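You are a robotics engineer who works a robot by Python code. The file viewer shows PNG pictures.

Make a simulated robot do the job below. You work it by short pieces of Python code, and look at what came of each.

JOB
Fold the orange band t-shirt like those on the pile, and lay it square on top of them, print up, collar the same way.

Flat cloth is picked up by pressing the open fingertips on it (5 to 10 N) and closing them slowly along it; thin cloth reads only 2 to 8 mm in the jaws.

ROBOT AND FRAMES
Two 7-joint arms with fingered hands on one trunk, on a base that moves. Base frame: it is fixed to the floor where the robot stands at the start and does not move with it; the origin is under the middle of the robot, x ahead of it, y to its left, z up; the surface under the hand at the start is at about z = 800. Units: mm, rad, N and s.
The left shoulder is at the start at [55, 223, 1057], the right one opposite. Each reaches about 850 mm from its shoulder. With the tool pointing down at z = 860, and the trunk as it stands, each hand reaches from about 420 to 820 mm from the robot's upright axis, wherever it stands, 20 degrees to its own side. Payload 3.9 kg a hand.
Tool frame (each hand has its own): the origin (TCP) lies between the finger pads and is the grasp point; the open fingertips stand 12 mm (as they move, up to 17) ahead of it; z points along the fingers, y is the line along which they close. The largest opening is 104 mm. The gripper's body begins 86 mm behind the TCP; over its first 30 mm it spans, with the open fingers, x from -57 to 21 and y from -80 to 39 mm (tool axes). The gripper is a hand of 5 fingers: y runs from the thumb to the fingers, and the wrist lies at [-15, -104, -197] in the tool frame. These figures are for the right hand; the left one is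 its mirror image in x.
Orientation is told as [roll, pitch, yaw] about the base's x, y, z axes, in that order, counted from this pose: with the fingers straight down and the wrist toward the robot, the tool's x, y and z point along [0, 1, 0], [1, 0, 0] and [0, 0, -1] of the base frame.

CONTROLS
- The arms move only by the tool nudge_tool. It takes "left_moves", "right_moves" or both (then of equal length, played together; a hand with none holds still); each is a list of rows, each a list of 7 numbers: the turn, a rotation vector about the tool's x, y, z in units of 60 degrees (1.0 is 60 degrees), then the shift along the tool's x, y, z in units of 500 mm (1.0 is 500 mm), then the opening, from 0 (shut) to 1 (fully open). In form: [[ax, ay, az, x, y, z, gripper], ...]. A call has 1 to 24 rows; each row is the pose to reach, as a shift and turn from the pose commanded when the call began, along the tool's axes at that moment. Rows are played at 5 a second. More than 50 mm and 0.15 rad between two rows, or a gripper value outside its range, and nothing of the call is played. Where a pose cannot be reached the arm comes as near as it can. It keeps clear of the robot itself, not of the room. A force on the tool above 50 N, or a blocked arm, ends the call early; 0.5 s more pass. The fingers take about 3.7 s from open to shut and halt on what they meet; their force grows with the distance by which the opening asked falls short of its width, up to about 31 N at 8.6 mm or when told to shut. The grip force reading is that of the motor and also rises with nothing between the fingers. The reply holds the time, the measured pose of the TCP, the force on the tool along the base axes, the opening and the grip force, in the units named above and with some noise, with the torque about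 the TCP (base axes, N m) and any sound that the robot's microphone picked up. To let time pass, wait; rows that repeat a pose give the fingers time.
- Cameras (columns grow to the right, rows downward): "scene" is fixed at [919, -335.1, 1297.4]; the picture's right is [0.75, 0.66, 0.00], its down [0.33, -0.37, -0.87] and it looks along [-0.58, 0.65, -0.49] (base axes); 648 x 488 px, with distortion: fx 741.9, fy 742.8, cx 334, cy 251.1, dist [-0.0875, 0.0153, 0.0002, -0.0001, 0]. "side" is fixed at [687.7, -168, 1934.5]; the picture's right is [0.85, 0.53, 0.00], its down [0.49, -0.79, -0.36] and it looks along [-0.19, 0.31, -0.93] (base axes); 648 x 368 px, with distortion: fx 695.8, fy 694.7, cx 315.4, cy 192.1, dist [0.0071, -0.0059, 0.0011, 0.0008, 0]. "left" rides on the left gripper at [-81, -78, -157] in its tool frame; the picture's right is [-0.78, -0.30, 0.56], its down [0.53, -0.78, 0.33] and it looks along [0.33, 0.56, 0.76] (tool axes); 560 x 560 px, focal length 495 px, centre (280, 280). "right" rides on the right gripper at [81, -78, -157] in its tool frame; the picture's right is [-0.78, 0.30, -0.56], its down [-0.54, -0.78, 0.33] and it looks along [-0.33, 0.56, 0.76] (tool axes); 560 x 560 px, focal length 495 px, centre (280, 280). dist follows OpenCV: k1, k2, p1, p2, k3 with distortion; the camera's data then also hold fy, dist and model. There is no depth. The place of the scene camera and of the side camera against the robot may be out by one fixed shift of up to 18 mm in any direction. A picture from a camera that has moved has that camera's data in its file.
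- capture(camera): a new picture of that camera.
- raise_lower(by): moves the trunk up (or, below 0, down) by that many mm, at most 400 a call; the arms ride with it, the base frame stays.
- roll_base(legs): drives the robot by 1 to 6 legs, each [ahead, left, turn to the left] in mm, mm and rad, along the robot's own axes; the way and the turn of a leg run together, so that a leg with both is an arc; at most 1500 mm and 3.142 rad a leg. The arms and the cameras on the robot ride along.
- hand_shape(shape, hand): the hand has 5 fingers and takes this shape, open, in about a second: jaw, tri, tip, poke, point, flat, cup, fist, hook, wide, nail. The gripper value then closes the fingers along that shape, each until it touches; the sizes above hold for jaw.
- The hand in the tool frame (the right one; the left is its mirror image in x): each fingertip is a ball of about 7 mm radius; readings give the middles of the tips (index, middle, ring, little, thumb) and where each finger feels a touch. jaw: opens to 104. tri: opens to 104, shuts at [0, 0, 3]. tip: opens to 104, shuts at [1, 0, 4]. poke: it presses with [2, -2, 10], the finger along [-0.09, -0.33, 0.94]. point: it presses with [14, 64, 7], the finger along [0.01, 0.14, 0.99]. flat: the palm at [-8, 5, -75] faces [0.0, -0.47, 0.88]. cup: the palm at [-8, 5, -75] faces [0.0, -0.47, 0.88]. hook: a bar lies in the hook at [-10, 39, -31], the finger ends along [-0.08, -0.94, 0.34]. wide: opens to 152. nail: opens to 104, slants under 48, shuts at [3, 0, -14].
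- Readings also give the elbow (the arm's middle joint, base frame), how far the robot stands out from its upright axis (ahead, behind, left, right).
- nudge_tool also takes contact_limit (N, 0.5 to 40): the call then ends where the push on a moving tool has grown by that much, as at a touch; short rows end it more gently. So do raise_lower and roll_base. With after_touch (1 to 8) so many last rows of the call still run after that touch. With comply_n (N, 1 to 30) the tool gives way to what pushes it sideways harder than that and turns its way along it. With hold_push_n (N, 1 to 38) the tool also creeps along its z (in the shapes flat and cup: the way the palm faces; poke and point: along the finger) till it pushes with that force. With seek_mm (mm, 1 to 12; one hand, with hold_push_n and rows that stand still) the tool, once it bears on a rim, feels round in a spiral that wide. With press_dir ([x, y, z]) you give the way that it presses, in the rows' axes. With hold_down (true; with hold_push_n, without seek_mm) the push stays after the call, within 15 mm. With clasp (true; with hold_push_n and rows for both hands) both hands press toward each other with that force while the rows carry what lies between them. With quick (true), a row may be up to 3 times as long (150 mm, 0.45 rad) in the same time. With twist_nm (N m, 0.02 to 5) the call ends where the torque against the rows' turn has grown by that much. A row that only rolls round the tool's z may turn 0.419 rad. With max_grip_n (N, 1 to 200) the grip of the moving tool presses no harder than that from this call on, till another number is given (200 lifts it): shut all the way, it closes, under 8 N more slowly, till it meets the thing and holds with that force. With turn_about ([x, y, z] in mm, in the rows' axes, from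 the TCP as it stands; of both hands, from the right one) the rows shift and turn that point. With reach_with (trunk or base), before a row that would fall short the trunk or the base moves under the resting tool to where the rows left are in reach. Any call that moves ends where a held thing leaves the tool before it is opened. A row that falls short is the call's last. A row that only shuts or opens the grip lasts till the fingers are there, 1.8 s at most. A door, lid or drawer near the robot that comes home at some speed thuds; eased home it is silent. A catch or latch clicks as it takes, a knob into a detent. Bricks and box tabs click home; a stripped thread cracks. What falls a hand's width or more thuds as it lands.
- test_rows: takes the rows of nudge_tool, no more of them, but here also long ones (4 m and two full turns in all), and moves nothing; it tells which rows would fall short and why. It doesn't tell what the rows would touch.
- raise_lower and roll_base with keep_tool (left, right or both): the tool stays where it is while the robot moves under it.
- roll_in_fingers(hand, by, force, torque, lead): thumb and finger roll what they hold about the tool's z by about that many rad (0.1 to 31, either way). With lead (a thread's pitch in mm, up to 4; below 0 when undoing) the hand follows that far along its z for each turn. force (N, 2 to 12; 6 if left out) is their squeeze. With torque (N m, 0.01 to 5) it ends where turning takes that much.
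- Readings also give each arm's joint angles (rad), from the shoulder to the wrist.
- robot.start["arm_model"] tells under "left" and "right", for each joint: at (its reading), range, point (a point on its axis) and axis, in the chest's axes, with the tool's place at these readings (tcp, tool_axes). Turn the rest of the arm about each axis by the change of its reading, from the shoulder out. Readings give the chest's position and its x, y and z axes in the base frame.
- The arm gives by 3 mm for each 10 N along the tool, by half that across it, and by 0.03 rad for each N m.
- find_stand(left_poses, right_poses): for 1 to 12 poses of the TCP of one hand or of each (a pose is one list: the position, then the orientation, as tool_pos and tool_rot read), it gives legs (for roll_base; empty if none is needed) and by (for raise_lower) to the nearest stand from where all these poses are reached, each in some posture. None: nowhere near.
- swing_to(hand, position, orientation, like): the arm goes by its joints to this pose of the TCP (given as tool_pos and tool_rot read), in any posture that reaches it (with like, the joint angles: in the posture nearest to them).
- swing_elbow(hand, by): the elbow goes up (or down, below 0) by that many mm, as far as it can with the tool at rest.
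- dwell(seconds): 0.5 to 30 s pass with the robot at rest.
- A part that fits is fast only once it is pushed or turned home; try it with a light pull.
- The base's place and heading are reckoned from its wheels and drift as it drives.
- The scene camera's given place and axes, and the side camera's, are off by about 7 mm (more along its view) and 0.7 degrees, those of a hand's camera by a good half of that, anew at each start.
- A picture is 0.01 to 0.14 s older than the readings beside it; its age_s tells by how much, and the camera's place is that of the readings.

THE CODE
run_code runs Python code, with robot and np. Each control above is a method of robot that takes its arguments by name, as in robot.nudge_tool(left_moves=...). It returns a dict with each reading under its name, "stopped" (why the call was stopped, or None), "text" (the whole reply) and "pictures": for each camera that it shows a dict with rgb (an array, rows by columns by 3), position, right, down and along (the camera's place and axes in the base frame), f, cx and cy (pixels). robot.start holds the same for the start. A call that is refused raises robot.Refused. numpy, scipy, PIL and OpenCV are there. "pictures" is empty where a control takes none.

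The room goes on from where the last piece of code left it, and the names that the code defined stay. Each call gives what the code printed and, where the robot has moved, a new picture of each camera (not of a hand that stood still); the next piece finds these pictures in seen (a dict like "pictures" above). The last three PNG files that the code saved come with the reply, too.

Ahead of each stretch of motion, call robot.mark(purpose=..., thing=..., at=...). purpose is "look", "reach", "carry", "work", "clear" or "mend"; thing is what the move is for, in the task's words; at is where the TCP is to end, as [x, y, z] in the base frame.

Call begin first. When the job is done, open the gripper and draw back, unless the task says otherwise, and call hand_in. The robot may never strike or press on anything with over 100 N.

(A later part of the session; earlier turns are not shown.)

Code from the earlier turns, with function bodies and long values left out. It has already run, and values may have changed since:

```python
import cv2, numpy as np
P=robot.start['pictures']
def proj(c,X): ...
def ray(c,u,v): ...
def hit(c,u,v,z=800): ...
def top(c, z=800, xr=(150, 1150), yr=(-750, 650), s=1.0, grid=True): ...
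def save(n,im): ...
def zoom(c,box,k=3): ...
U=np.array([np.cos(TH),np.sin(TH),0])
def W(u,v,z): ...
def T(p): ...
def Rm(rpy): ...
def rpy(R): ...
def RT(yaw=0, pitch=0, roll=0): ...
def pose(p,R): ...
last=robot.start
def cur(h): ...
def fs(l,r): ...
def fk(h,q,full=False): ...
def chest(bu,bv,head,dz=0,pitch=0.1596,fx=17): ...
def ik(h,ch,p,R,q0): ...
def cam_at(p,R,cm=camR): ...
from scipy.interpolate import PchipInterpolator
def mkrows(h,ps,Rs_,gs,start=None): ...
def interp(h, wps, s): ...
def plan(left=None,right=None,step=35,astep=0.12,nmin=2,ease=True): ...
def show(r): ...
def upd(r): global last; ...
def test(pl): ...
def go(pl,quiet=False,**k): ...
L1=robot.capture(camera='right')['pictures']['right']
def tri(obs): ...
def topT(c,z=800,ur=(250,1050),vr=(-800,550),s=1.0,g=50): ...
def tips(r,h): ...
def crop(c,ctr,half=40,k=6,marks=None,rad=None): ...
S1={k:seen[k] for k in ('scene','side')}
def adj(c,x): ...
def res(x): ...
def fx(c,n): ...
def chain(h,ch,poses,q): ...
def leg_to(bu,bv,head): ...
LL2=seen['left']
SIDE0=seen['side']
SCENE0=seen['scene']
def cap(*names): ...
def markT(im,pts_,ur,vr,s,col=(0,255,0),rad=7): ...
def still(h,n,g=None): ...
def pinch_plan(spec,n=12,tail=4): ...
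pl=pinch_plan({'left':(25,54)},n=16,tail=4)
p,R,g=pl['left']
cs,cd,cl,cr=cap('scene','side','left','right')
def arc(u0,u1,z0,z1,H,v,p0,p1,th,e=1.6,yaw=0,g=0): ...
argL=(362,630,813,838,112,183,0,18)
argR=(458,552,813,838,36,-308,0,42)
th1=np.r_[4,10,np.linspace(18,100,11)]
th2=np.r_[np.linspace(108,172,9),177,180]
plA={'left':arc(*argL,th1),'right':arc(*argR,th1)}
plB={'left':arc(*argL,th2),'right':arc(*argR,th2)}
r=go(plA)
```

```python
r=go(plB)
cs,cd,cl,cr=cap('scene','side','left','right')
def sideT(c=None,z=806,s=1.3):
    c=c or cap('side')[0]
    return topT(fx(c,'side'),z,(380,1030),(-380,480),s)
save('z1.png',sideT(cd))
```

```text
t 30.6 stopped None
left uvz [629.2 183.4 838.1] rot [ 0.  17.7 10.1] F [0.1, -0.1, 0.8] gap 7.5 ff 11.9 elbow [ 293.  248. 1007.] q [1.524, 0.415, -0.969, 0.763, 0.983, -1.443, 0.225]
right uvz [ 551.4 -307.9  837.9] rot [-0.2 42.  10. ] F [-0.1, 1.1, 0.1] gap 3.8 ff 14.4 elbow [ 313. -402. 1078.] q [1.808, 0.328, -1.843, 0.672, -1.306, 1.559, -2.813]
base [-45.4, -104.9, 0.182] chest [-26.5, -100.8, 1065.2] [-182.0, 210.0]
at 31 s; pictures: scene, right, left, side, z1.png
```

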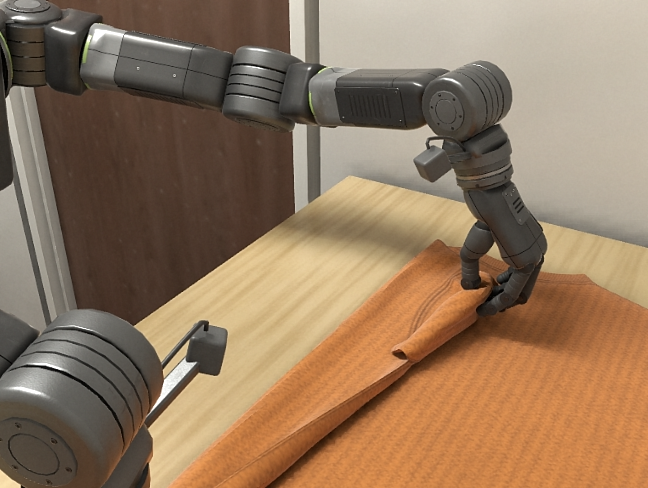

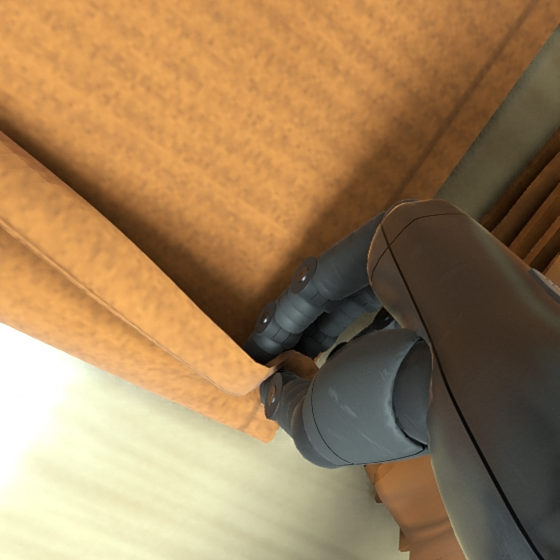

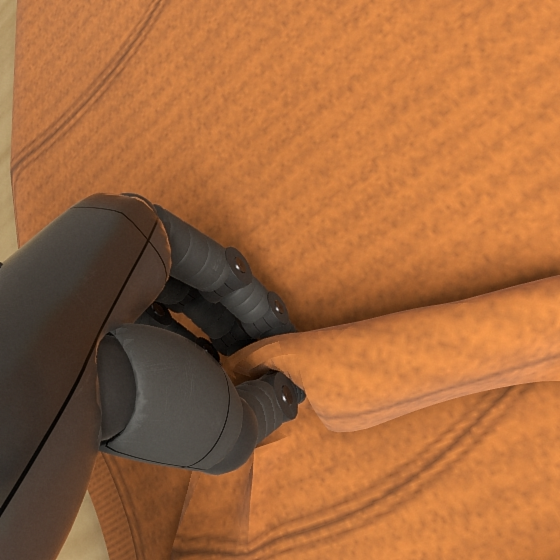

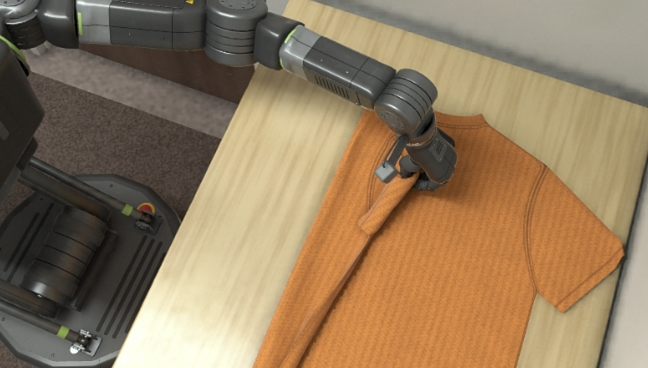

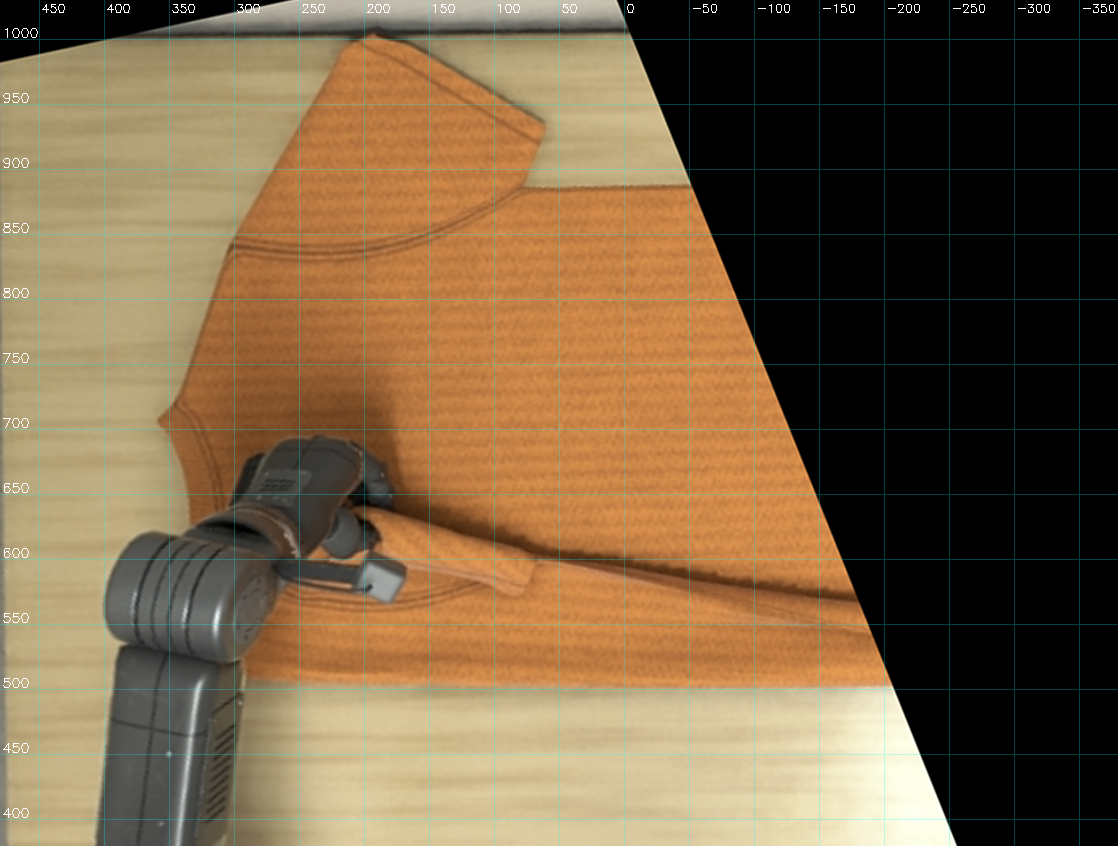

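```python
def by_tip(tipT,R,gap,which='thumb'):
    off=np.array([0,(-1 if which=='thumb' else 1)*(gap/2+7),3.])
    return W(*tipT)-R@off
for h in ('left','right'): print(h,[T(t).round() for t in tips(last,h)])
n=11;t=np.arange(1,n+1)/n
pl={}
for h,p0,z1 in (('left',18,827),('right',42,826)):
    th=T(tips(last,h)[4]); gp=np.minimum(6+t*60,58)
    pit=p0+(-6-p0)*t
    Rs_=np.array([RT(0,a) for a in pit]); v=T(cur(h)[0])[1]
    ps=np.array([by_tip((th[0]-2+4*a,v,th[2]+(z1-th[2])*a**2+2*np.sin(np.pi*a)),R,g) for a,R,g in zip(t,Rs_,gp)])
    pl[h]=(ps,Rs_,gp/104)
    print(h,[round(float((p+R@np.array([0,g/2+7,3]))[2])) for p,R,g in zip(ps,Rs_,gp)],T(ps[-1]))
test(pl)
robot.mark(purpose='clear',thing='orange band t-shirt, let go of the near side',at=[float(a) for a in pl['left'][0][-1]])
r=go(pl)
save('z1.png',sideT())
```

```text
left [array([638., 177., 832.]), array([637., 195., 833.]), array([635., 210., 836.]), array([640., 227., 847.]), array([623., 182., 839.])]
right [array([ 555., -302.,  831.]), array([ 558., -318.,  825.]), array([ 555., -335.,  833.]), array([ 566., -350.,  843.]), array([ 550., -315.,  839.])]
left [832, 832, 832, 832, 832, 833, 833, 833, 834, 834, 835] [660.62125763 183.42536877 833.74659036]
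right [824, 823, 822, 822, 822, 823, 824, 826, 828, 831, 834] [ 587.42551568 -307.92874673  832.74659036]
11 rows: every row is in reach
left fingertips at the last pose, as now bent (base frame): [[630.0, 291.0, 832.0], [626.0, 307.0, 831.0], [620.0, 323.0, 834.0], [618.0, 339.0, 846.0], [613.0, 293.0, 832.0]]
right fingertips at the last pose, as now bent (base frame): [[638.0, -194.0, 831.0], [647.0, -210.0, 829.0], [643.0, -227.0, 832.0], [645.0, -242.0, 845.0], [631.0, -209.0, 833.0]]
t 33.3 stopped None
left uvz [660.3 182.4 833.5] rot [-0.1 -5.8  9.9] F [-0.1, -0.2, -0.4] gap 57.4 ff 0.1 elbow [255. 300. 965.] q [1.344, 0.593, -0.958, 1.159, 0.81, -1.096, 0.452]
right uvz [ 587.2 -308.2  832.8] rot [ 0.1 -5.8 10. ] F [0.3, 0.4, 0.0] gap 56.8 ff 0.0 elbow [ 249. -522. 1102.] q [1.927, 0.737, -1.993, 1.599, -2.14, 0.857, -1.96]
base [-45.4, -104.9, 0.182] chest [-27.0, -101.1, 1066.0] [-182.0, 210.0]
at 33 s; pictures: scene, right, left, side, z1.png
```

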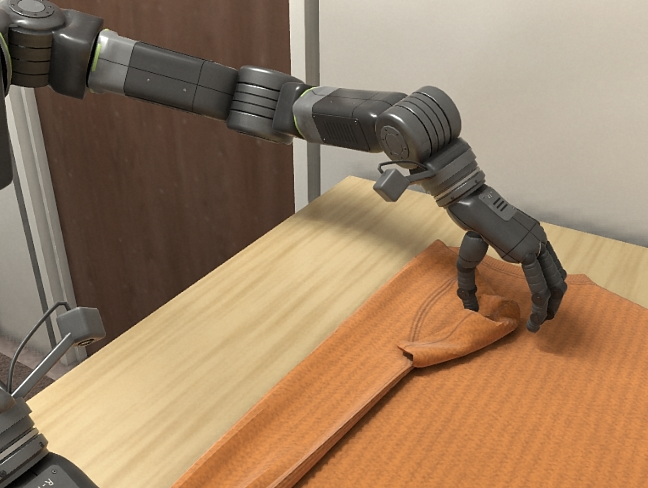

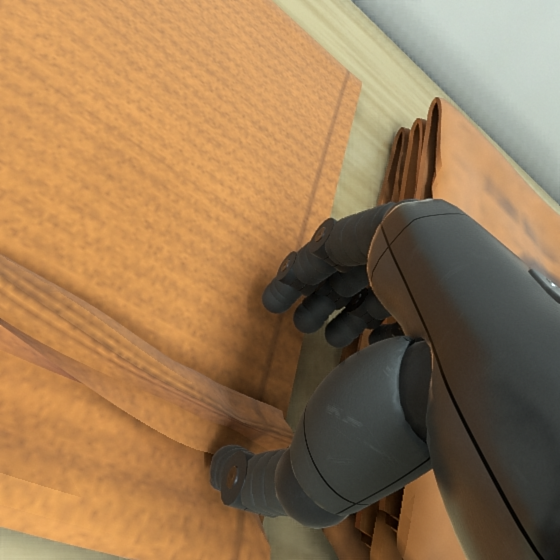

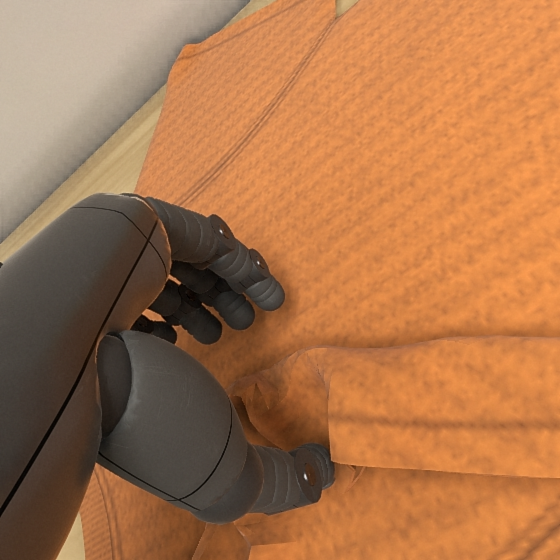

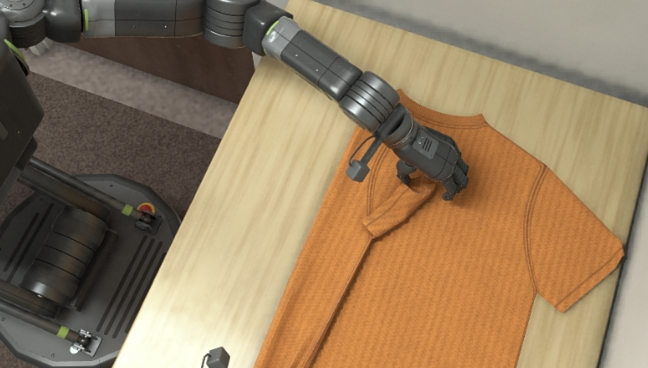

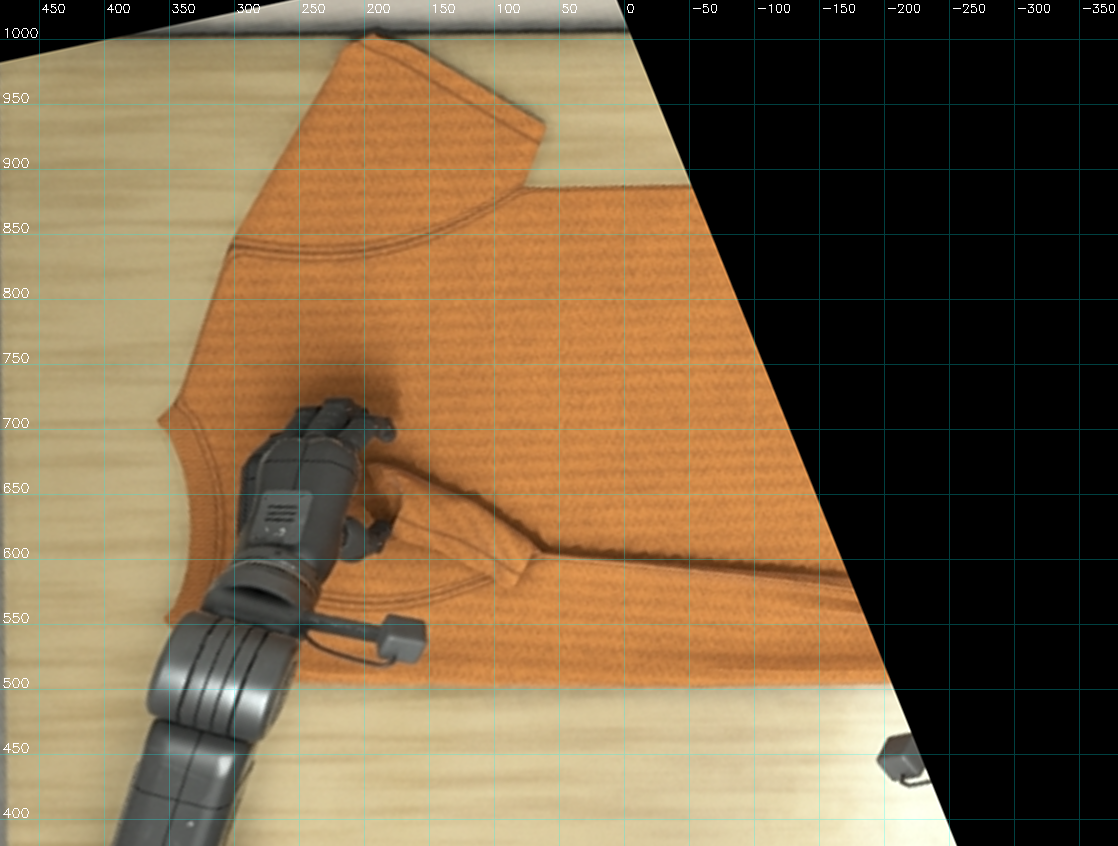

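```python
cs,cd,cl,cr=cap('scene','side','left','right')
save('z1.png',zoom(cs,(150,230,600,488),3))
save('z2.png',np.hstack([zoom(cl,(150,300,560,560),2.2),zoom(cr,(0,240,330,560),572/320)[:572]]))
print([T(t).round() for t in tips(last,'left')],[T(t).round() for t in tips(last,'right')])
for n_,a,b in [('B corner',(397,348),(363,221)),('armpit',(414,367),(371,238))]:
    print(n_,tri([(fx(cs,'scene'),a),(fx(cd,'side'),b)]))
```

```text
[array([696., 176., 833.]), array([697., 193., 833.]), array([696., 209., 838.]), array([697., 225., 849.]), array([624., 182., 826.])] [array([ 623., -303.,  833.]), array([ 624., -319.,  832.]), array([ 623., -335.,  836.]), array([ 625., -350.,  849.]), array([ 550., -308.,  826.])]
B corner (array([580. ,  83.7, 814.8]), [1.4, 1.4])
armpit (array([606.2,  62.9, 813.7]), [2.4, 2.4])
at 33 s; pictures: z1.png, z2.png
```

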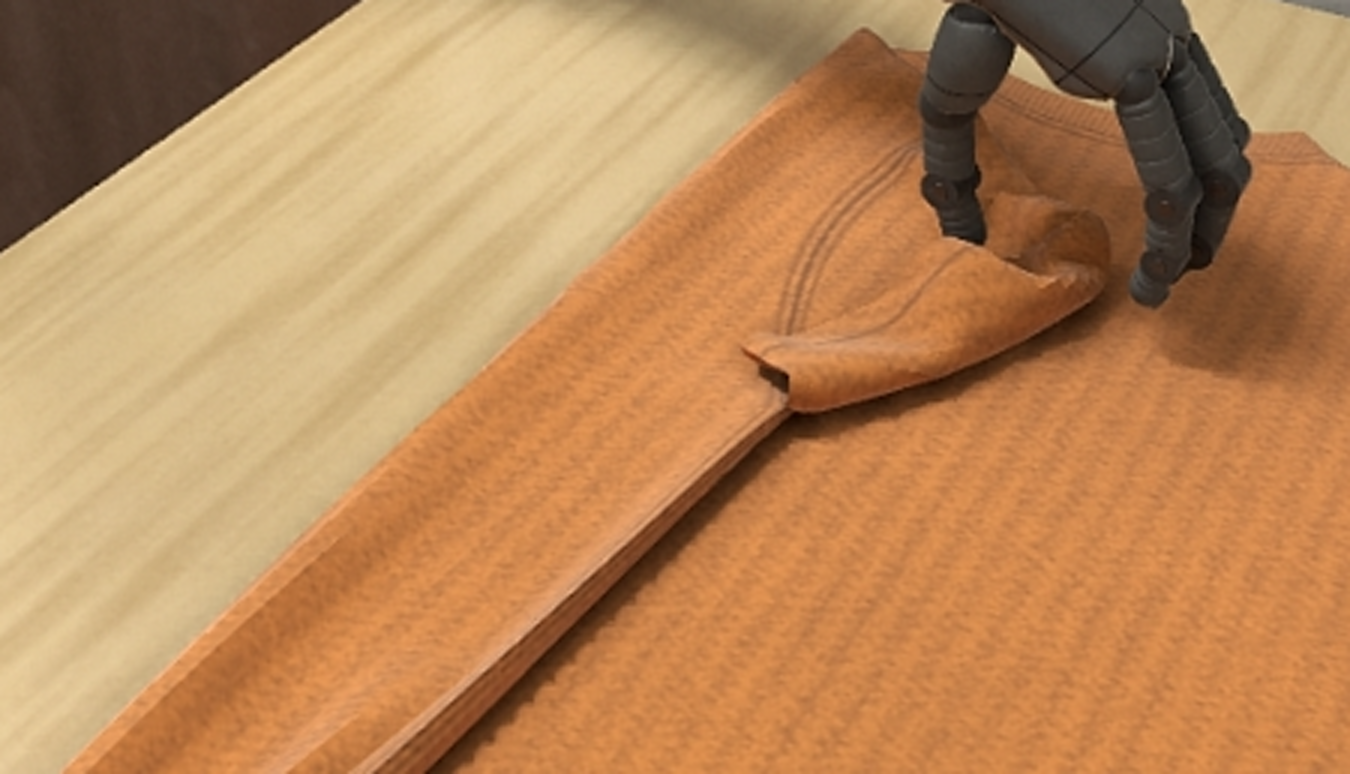

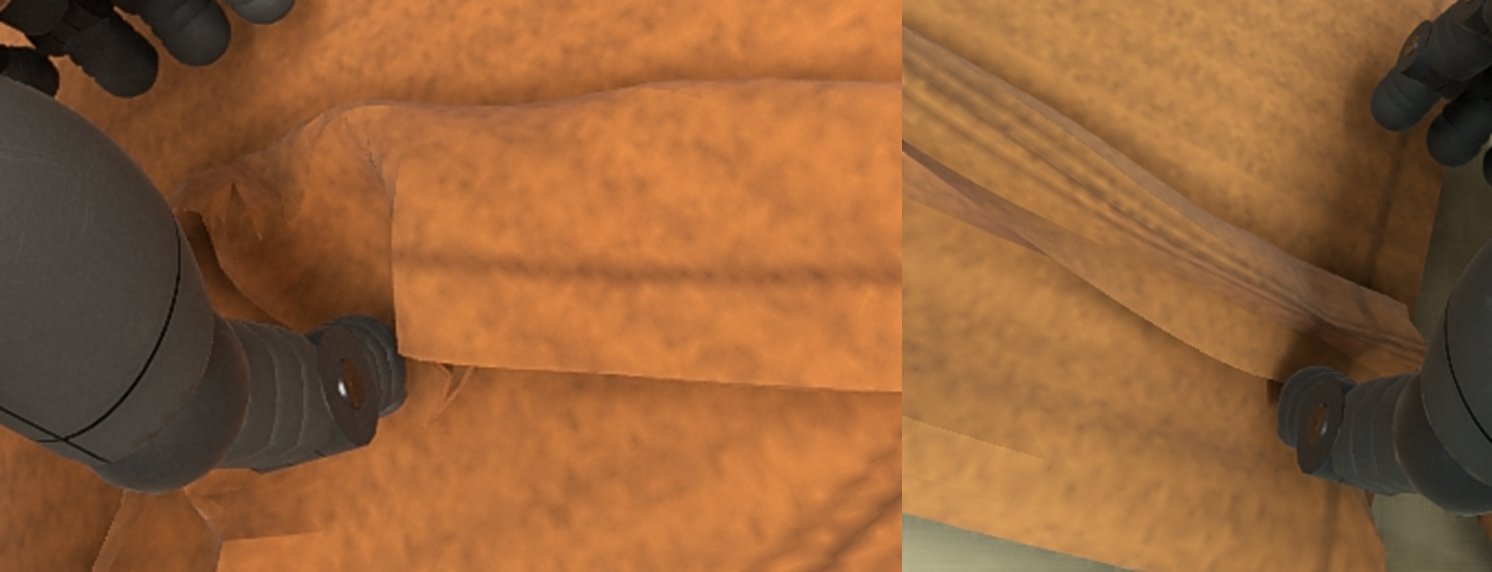

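```python
n=13;t=np.arange(1,n+1)/n
pl={}
def thumbpath(keys,pit,gap=58,which='thumb',yaw=0):
    keys=np.array(keys,float);k=np.linspace(0,1,len(keys))
    P_=PchipInterpolator(k,keys)(t); Rs_=np.array([RT(yaw,pit[0]+(pit[1]-pit[0])*a) for a in t])
    return np.array([by_tip(p,R,gap,which) for p,R in zip(P_,Rs_)]),Rs_,np.full(len(t),gap/104)
pl['left']=thumbpath([(624,182,826),(636,175,821),(668,173,822),(700,175,822),(732,178,822)],(-6,-22))
pl['right']=thumbpath([(550,-308,826),(553,-308,818),(574,-308,818),(596,-308,818),(618,-308,819)],(-6,-16))
test(pl)
robot.mark(purpose='work',thing='orange band t-shirt, smooth the folded-in near side',at=[float(a) for a in pl['left'][0][-1]])
r=go(pl)
save('z1.png',sideT())
```

```text
13 rows: every row is in reach
left fingertips at the last pose, as now bent (base frame): [[757.0, 309.0, 848.0], [754.0, 326.0, 848.0], [751.0, 342.0, 852.0], [746.0, 357.0, 864.0], [689.0, 303.0, 822.0]]
right fingertips at the last pose, as now bent (base frame): [[730.0, -178.0, 838.0], [733.0, -195.0, 838.0], [735.0, -211.0, 842.0], [736.0, -226.0, 854.0], [661.0, -196.0, 819.0]]
t 36.4 stopped None
left uvz [765.4 178.4 838.7] rot [  0.2 -21.8   9.8] F [0.2, -0.7, -1.4] gap 57.7 ff 0.1 elbow [292. 230. 975.] q [1.417, 0.354, -0.932, 0.651, 0.724, -0.632, 0.291]
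right uvz [ 651.5 -308.1  831.2] rot [  0.1 -16.2  10. ] F [0.2, 0.3, 0.4] gap 56.8 ff 0.1 elbow [ 267. -501. 1083.] q [1.847, 0.658, -1.981, 1.424, -2.374, 0.717, -1.836]
base [-45.4, -104.9, 0.182] chest [-26.6, -101.2, 1065.7] [-182.0, 210.0]
at 36 s; pictures: scene, right, left, side, z1.png
```

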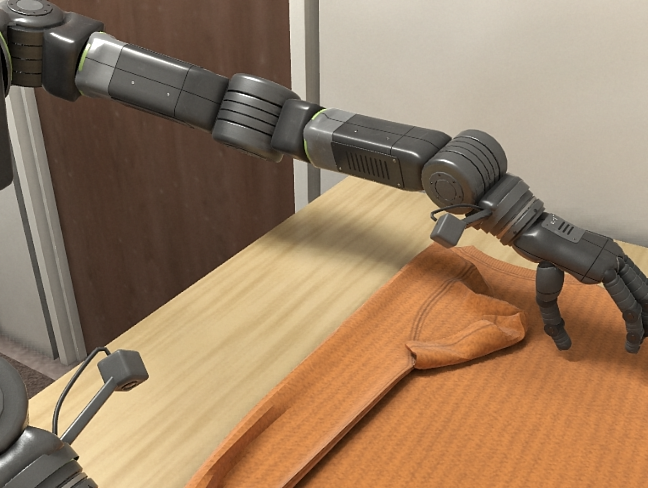

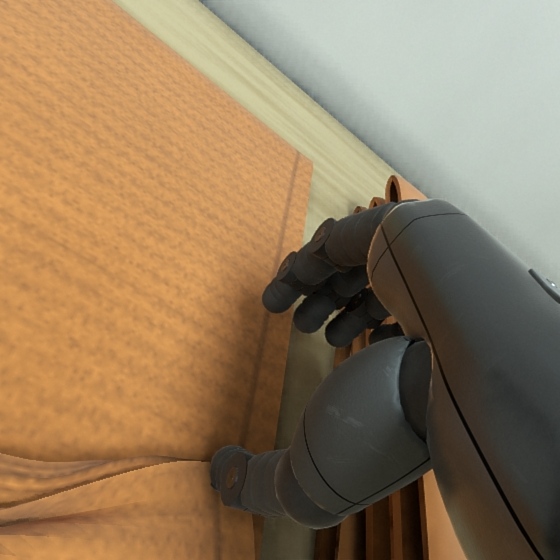

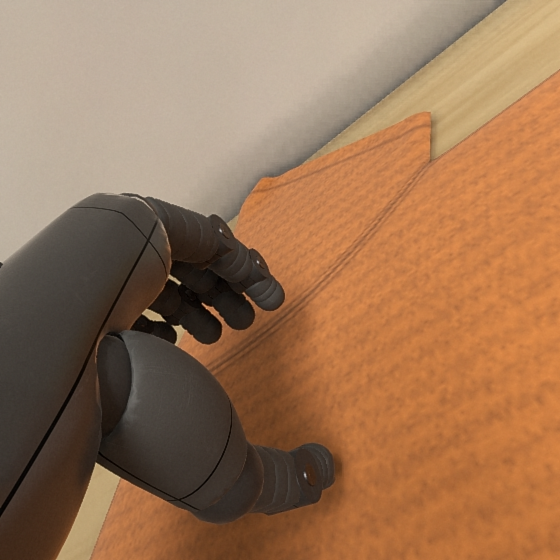

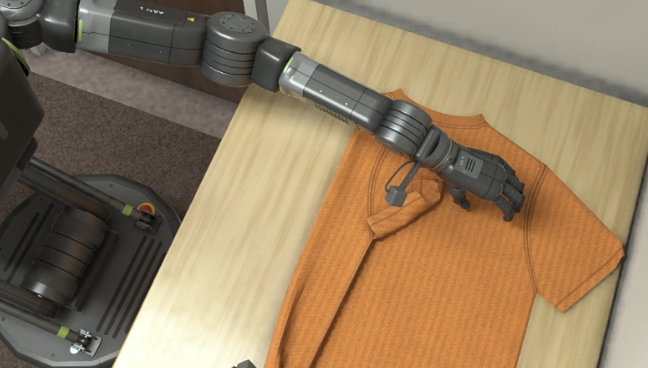

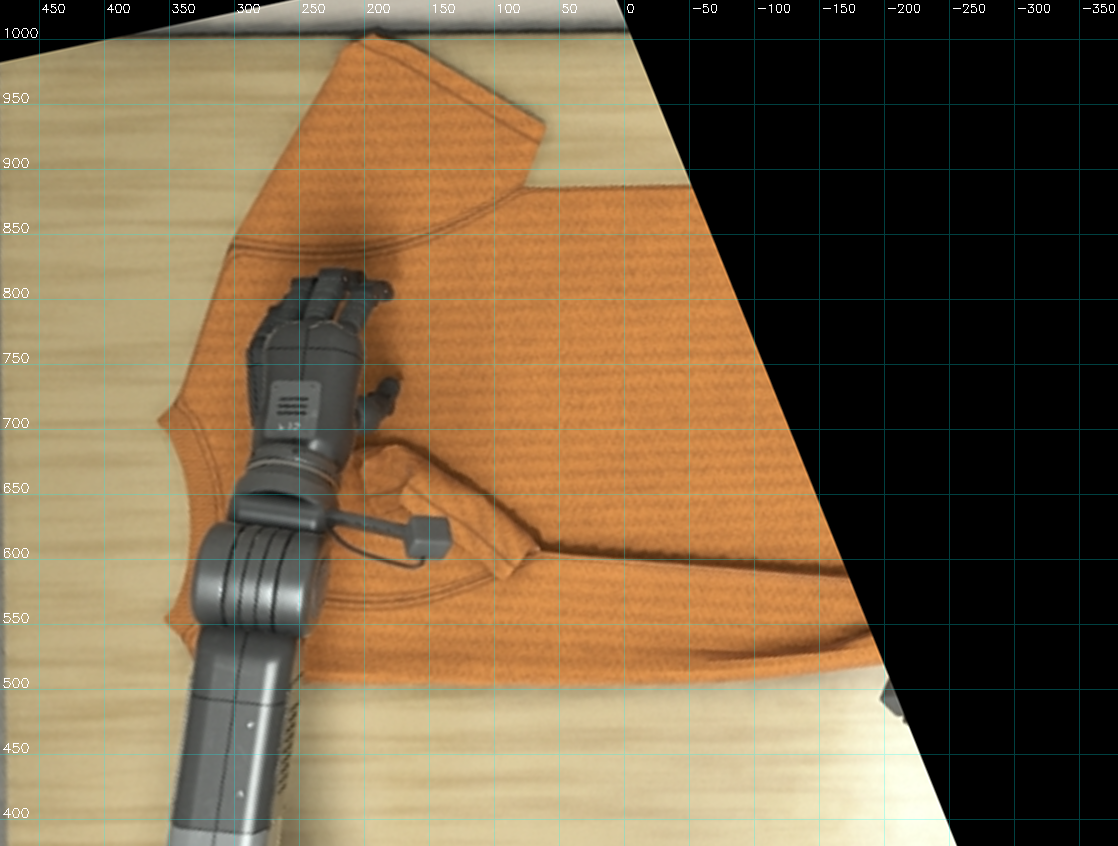

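```python
robot.mark(purpose='mend',thing='orange band t-shirt, hem end of the near fold',at=[float(a) for a in W(560,-300,890)])
pl=plan(right=[(W(648,-308,865),RT(0,-13),0.45),(W(560,-300,890),RT(0,0),0.35)],step=25)
r=go(pl)
cr,=cap('right')
save('z1.png',topT(cr,808,(440,760),(-400,-120),3.2))
save('z2.png',zoom(cr,(0,200,400,560),3))
```

```text
t 38.2 stopped None
left uvz [765.1 178.8 837.8] rot [  0.2 -21.7   9.8] F [0.3, -0.4, -1.2] gap 57.7 ff 0.0 elbow [292. 229. 975.] q [1.415, 0.351, -0.932, 0.644, 0.726, -0.627, 0.29]
right uvz [ 560.1 -299.9  890.9] rot [ 0.  0. 10.] F [0.8, -0.2, 0.0] gap 35.7 ff 0.1 elbow [ 239. -522. 1139.] q [2.072, 0.738, -1.981, 1.639, -1.887, 0.997, -2.091]
base [-45.4, -104.9, 0.182] chest [-27.2, -101.3, 1066.7] [-182.0, 210.0]
at 38 s; pictures: scene, right, side, z1.png, z2.png
```

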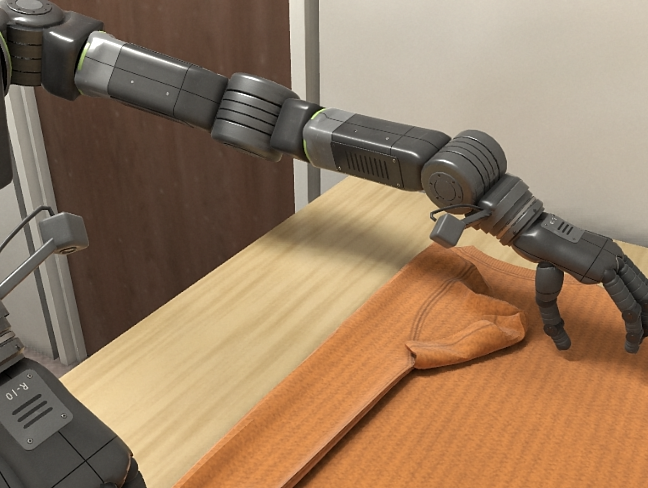

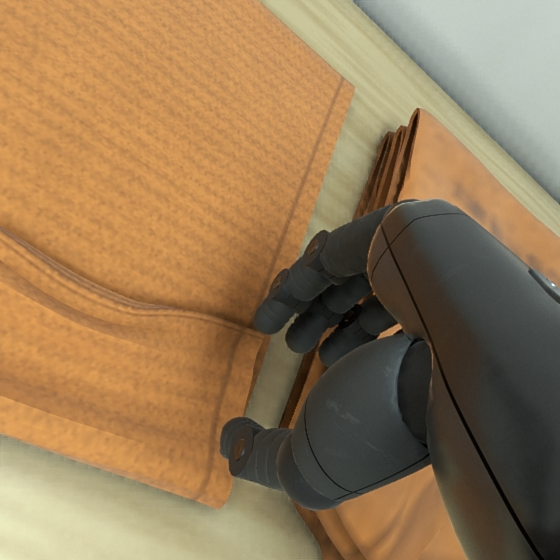

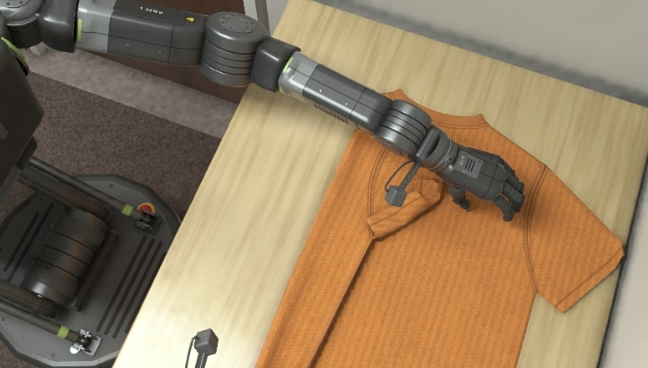

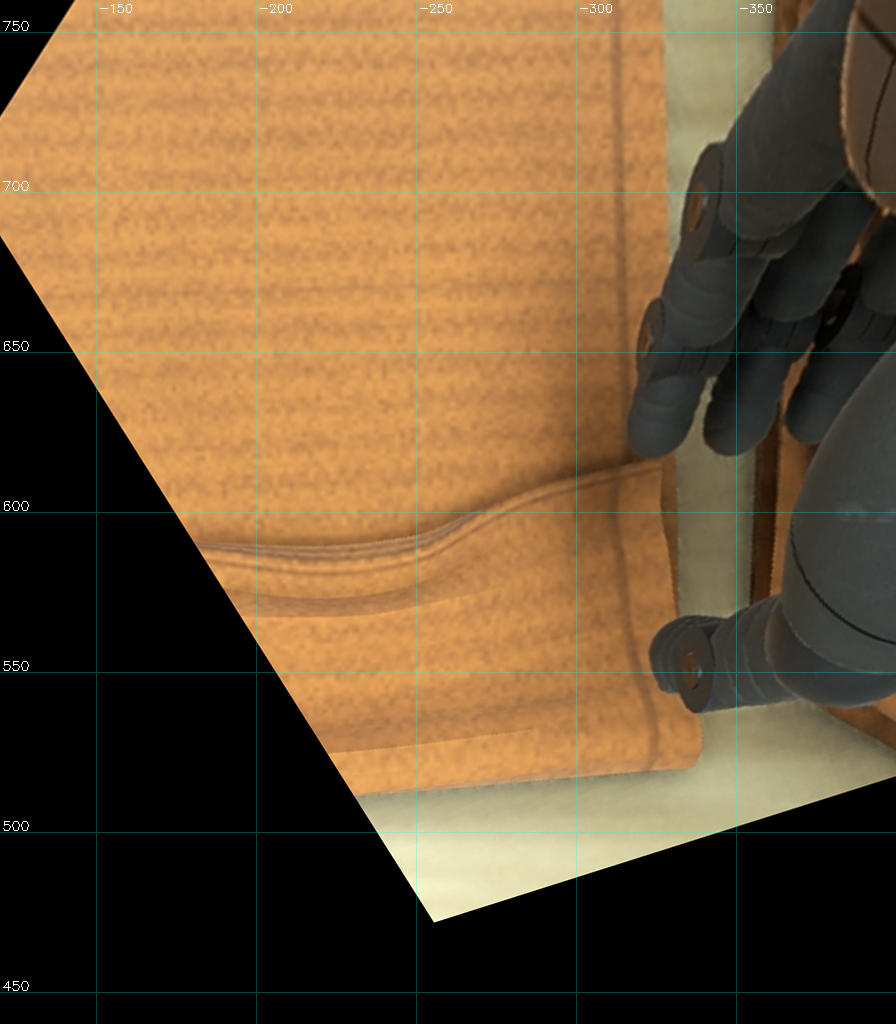

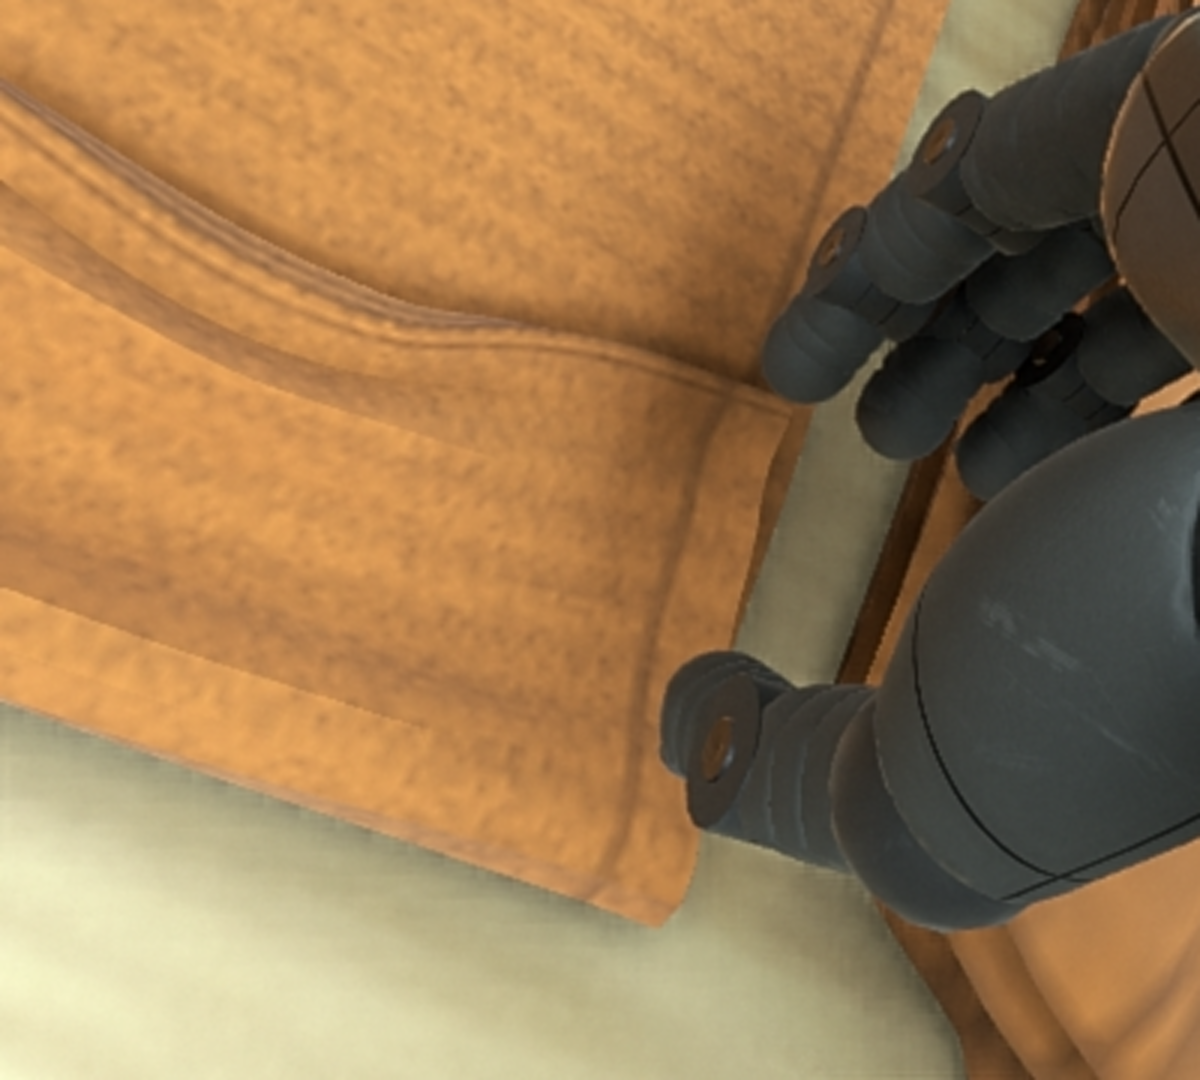

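```python
sd=fx(SIDE0,'side')
save('z1.png',np.hstack([zoom(P['side'],(0,0,260,368),2.7),zoom(SIDE0,(0,0,260,368),2.7)]))
save('z2.png',np.hstack([zoom(S1['scene'],(0,0,200,440),2.5),zoom(SCENE0,(0,0,200,440),2.5)]))
print('far side poses')
def fs(l,r):
    o=robot.find_stand(left_poses=l,right_poses=r); print(o['text'][:200].replace('\n',' '))
fs([pose(W(945,165,813),RT())],[pose(W(872,-308,813),RT())])
fs([pose(W(900,165,813),RT())],[pose(W(872,-308,813),RT())])
p0_,R_=cur('left')
for tp_,R__ in [(W(945,165,813),RT()),(W(850,165,813),RT()),(W(780,165,813),RT())]:
    print(robot.test_rows(left_moves=mkrows('left',[tp_],[R__],[0.4]))['text'][:600])
```

```text
far side poses
legs: [[300.0, 0.0, 0.0]] by: 0.0
legs: [[300.0, 75.0, 0.0]] by: 0.0
left hand would fall short: row 1 (row 1: the arm is stretched; short by 165.0 mm and 0.332 rad; no clear posture reaches the last pose from here; it does with the base 300.0 mm ahead and 0.0 to the left; with reach_with the robot looks for a place from which the rows are in reach)
left fingertips at the last pose, as now bent (base frame): [[938.0, 328.0, 810.0], [935.0, 344.0, 810.0], [933.0, 360.0, 814.0], [932.0, 377.0, 826.0], [865.0, 321.0, 811.0]]
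left hand would fall short: row 1 (row 1: the arm is stretched; short by 76.0 mm and 0.314 rad; no clear posture reaches the last pose from here; it does with the base 200.0 mm ahead and 0.0 to the left; with reach_with the robot looks for a place from which the rows are in reach)
left fingertips at the last pose, as now bent (base frame): [[845.0, 311.0, 810.0], [842.0, 328.0, 810.0], [840.0, 344.0, 814.0], [839.0, 360.0, 826.0], [772.0, 304.0, 811.0]]
left hand would fall short: row 1 (row 1: the arm is stretched; short by 21.0 mm and 0.244 rad; the last pose is in reach with the trunk moved by -150.0 mm; with reach_with the robot looks for a place from which the rows are in reach)
left fingertips at the last pose, as now bent (base frame): [[776.0, 298.0, 810.0], [773.0, 315.0, 810.0], [771.0, 331.0, 813.0], [770.0, 347.0, 825.0], [703.0, 291.0, 810.0]]
at 38 s; pictures: scene, side, z1.png, z2.png
```

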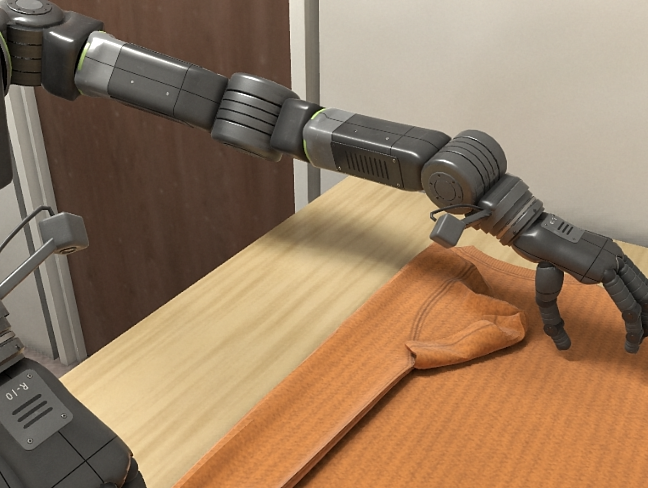

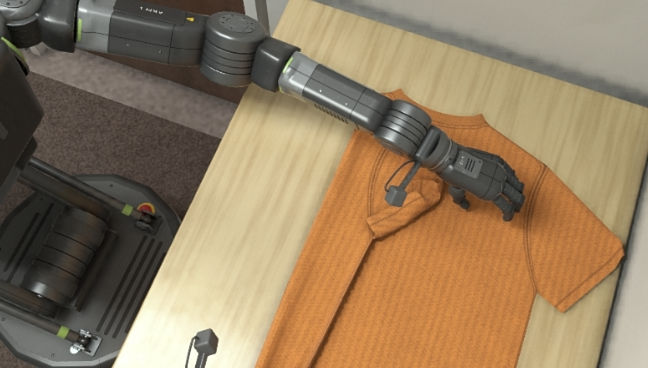

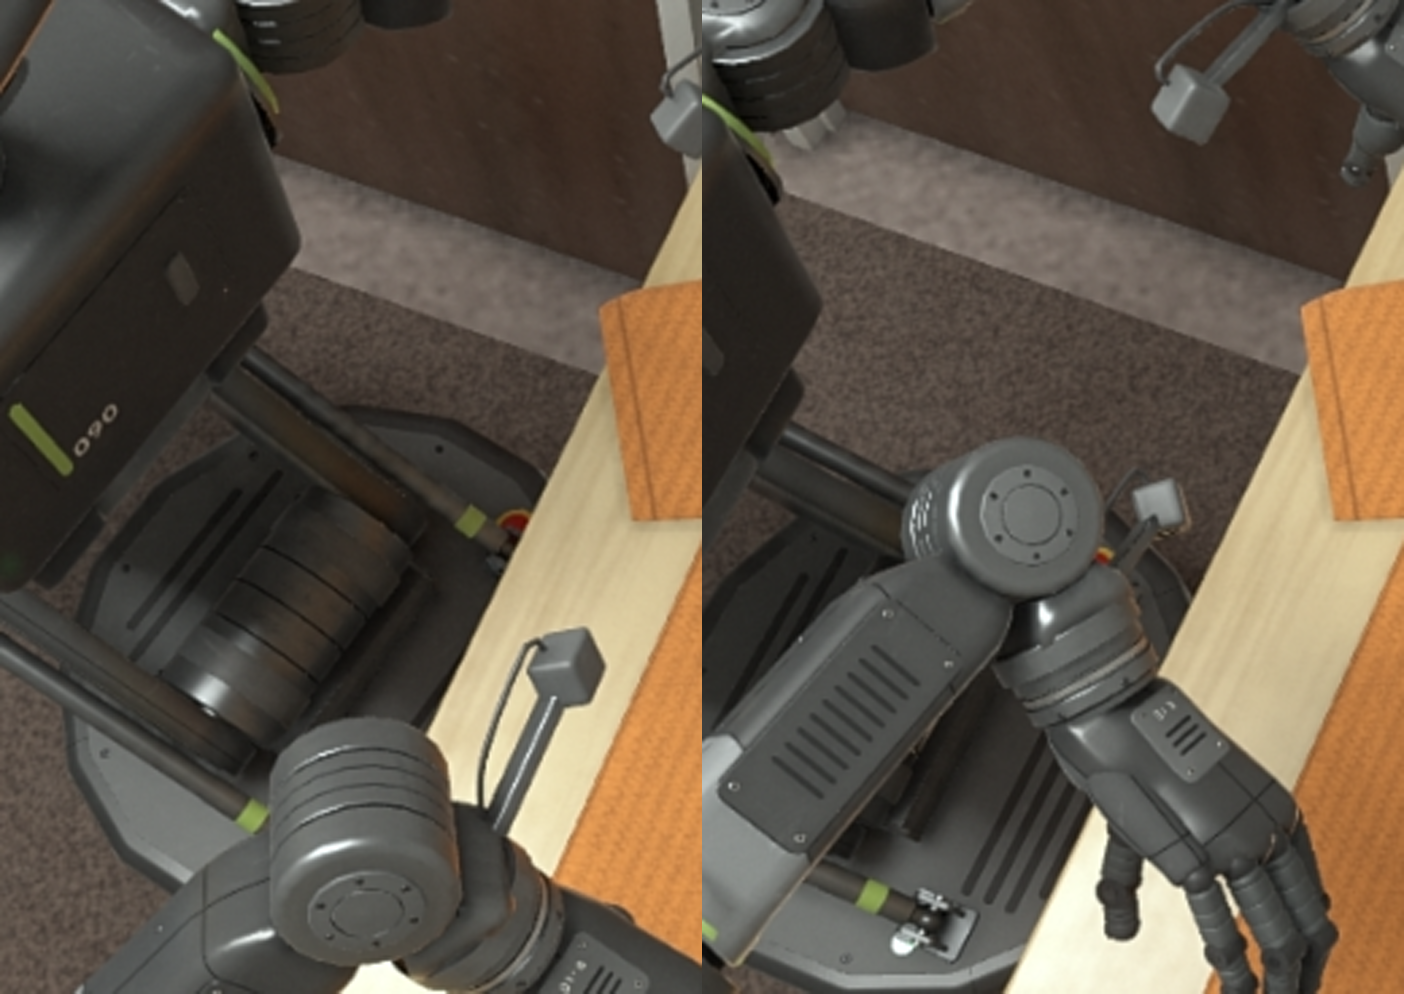

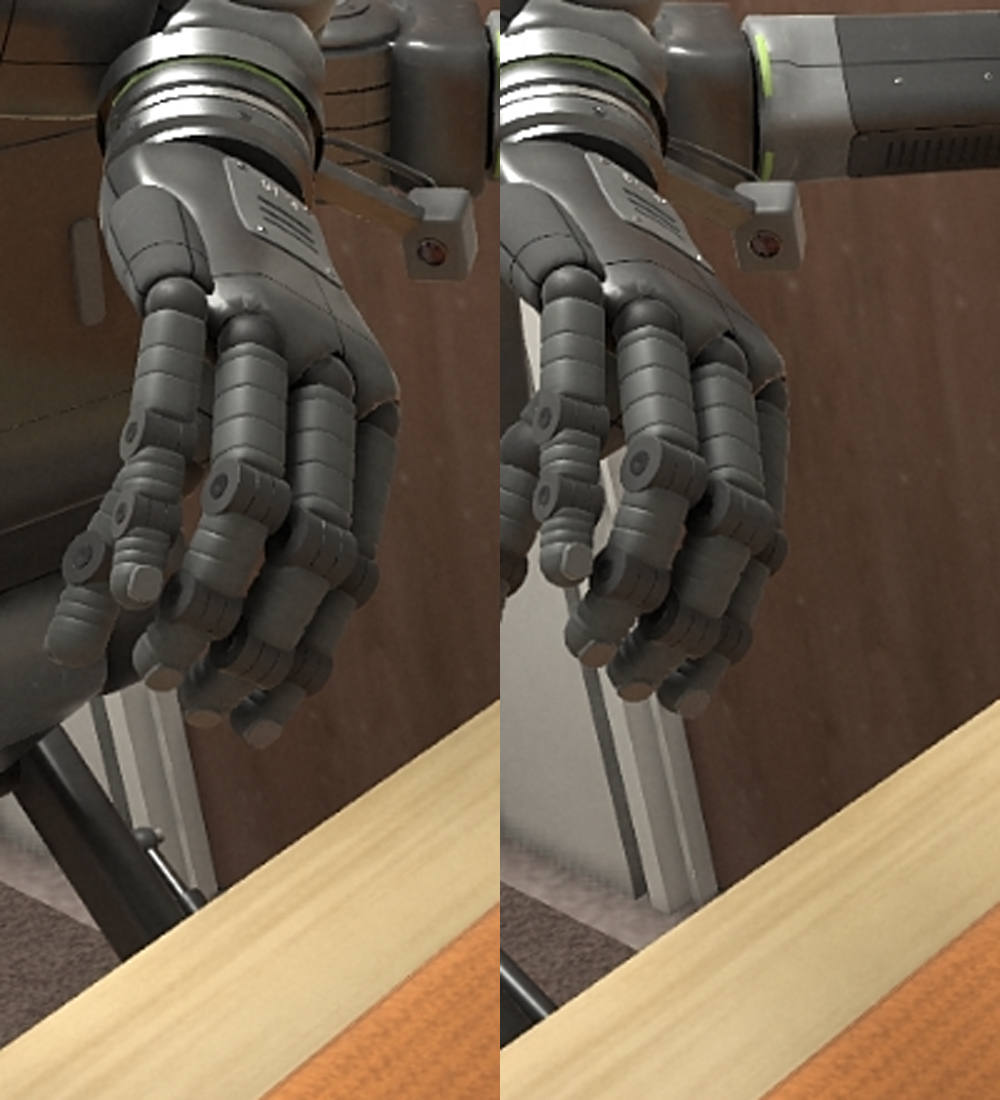

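```python
sd=fx(P['side'],'side');sc=fx(S1['scene'],'scene')
X,e=tri([(sd,(67,103)),(sc,(35.6,108.8))]);Xw=W(*X);print('marker base xyz',Xw.round(),e)
nrm=np.array(robot.start['chest axes'])[0]
def hitplane(c,q,p,n):
    o,d=ray(c,*q);return (o+d*((p-o)@n)/(d@n)).round()
for q in [(110,92.6),(60,150),(10,215)]: print('side chest bottom',hitplane(sd,q,Xw,nrm))
for q in [(0,213),(40,198),(0,235),(10,290),(50,270)]: print('scene',hitplane(sc,q,Xw,nrm), hitplane(sc,q,Xw-nrm*60,nrm))
print('leg foot',[T(hit(cl0,*q,20)).round() for cl0 in [seen.get('left',None)] if cl0 is not None for q in [(420,520)]] if False else '')
for z in (150,250): print('base rim',[T(hit(fx(cd,'side'),*q,z)).round() for q in [(182,225),(165,260),(120,355),(0,290),(100,175)]])
```

```text
marker base xyz [ 117.   48. 1018.] [1.7, 1.7]
side chest bottom [101. 124. 917.]
side chest bottom [102.  -2. 925.]
side chest bottom [ 100. -127.  914.]
scene [ 98. -12. 898.] [ 32.  14. 866.]
scene [ 98.  42. 898.] [ 32.  73. 867.]
scene [ 93. -16. 868.] [ 27.   9. 834.]
scene [ 79. -16. 781.] [ 12.  10. 741.]
scene [ 80.  44. 785.] [ 12.  74. 745.]
leg foot 
base rim [array([ 90., 119., 150.]), array([ 91.,  14., 150.]), array([  96., -250.,  150.]), array([-272., -218.,  150.]), array([-185.,  166.,  150.])]
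base rim [array([122.,  96., 250.]), array([123.,  -3., 250.]), array([ 127., -252.,  250.]), array([-220., -222.,  250.]), array([-138.,  140.,  250.])]
at 38 s; pictures: none, as the robot has not moved
```

```python
print('door bottom',[T(hit(sd,*q,0)).round() for q in [(105,59),(170,81),(235,103)]])
print('door bottom scene',[T(hit(fx(cs,'scene'),*q,0)).round() for q in [(0,355),(60,378)]], [T(hit(fx(SCENE0,'scene'),*q,0)).round() for q in [(0,338),(55,360),(68,365)]])
# room corners: vertical lines, seen from the hand cameras, met with the back wall u=1005
for c,qs in [(LL2,[(10,125),(60,153),(100,178)]),(L1,[(280,245),(360,245),(540,245)])]:
    print([T(hitplane(c,q,W(1008,0,0),U)).round() for q in qs])
qL=np.array(last['left_joint angles']);qR=np.array(last['right_joint angles'])
for bu in (150,170):
    ch=chest(bu,-95,0)
    print(bu,'L',chain('left',ch,[(W(800,170,860),RT(0,-10)),(W(938,170,813),RT()),(W(776,170,935),RT(0,-12)),(W(640,170,845),RT(0,-25)),(W(610,170,845),RT(0,0))],qL),
      ' R',chain('right',ch,[(W(868,-308,813),RT()),(W(785,-308,880),RT(0,-15)),(W(712,-308,835),RT(0,-35)),(W(712,-308,835),RT(0,-42)),(W(670,-308,835),RT(0,5))],qR))
```

```text
door bottom [array([-433.,  569.,    0.]), array([-203.,  574.,    0.]), array([ 21., 578.,   0.])]
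door bottom scene [array([-842.,  440.,    0.]), array([-611.,  463.,    0.])] [array([-913.,  493.,    0.]), array([-687.,  510.,    0.]), array([-637.,  514.,    0.])]
[array([1007.,  525.,  938.]), array([1008.,  523.,  859.]), array([1008.,  526.,  782.])]
[array([1008., -946.,  822.]), array([1007., -949.,  998.]), array([1008., -953., 1350.])]
150 L 0/m0.80/ev352 2/m0.11/ev159 0/m0.56/ev344 0/m0.14/ev422 0/m0.25/ev407  R 0/m0.62/ev-459 0/m0.50/ev-549 62/m0.04/ev-431 70/m0.04/ev-436 0/m0.23/ev-502
170 L 0/m0.78/ev363 0/m0.58/ev220 0/m0.60/ev368 0/m0.07/ev439 0/m0.18/ev428  R 0/m0.59/ev-475 0/m0.48/ev-557 62/m0.04/ev-431 70/m0.04/ev-435 0/m0.16/ev-496
at 38 s; pictures: none, as the robot has not moved
```

```python
lg=leg_to(170,-112,0);print(lg)
robot.mark(purpose='reach',thing='orange band t-shirt, far sleeve and far hem corner',at=[float(a) for a in W(936,172,814)])
r=upd(robot.roll_base(legs=[lg],keep_tool='left'));show(r);print(T([*r['robot x, y, heading'][:2],0]),r['stands out'])
cs,cd,cl,cr=cap('scene','side','left','right')
save('z1.png',np.hstack([topT(cl,803,(760,1060),(0,330),2.3),topT(cr,803,(760,1060),(-420,-170),2.3)]))
save('z2.png',sideT(cd))
```

```text
[232.8629916008682, -17.446854754627847, -0.007467074800567047]
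t 43.5 stopped None
left uvz [763.5 181.2 838.2] rot [  0.2 -21.9  10. ] F [0.4, -0.6, -1.2] gap 57.7 ff 0.0 elbow [362. 387. 941.] q [0.941, 1.037, -0.836, 1.969, 0.464, -1.012, 0.93]
right uvz [ 792.7 -318.   891. ] rot [0.  0.1 9.7] F [0.1, 0.3, 0.1] gap 35.4 ff 0.1 elbow [ 472. -539. 1137.] q [2.075, 0.737, -1.979, 1.635, -1.88, 0.998, -2.096]
base [188.5, -79.8, 0.182] chest [205.1, -76.1, 1065.3] [-182.0, 210.0]
[ 171.77913686 -111.32034018    0.        ] [680.0, 420.0, 580.0, 510.0]
at 44 s; pictures: scene, right, side, z1.png, z2.png
```

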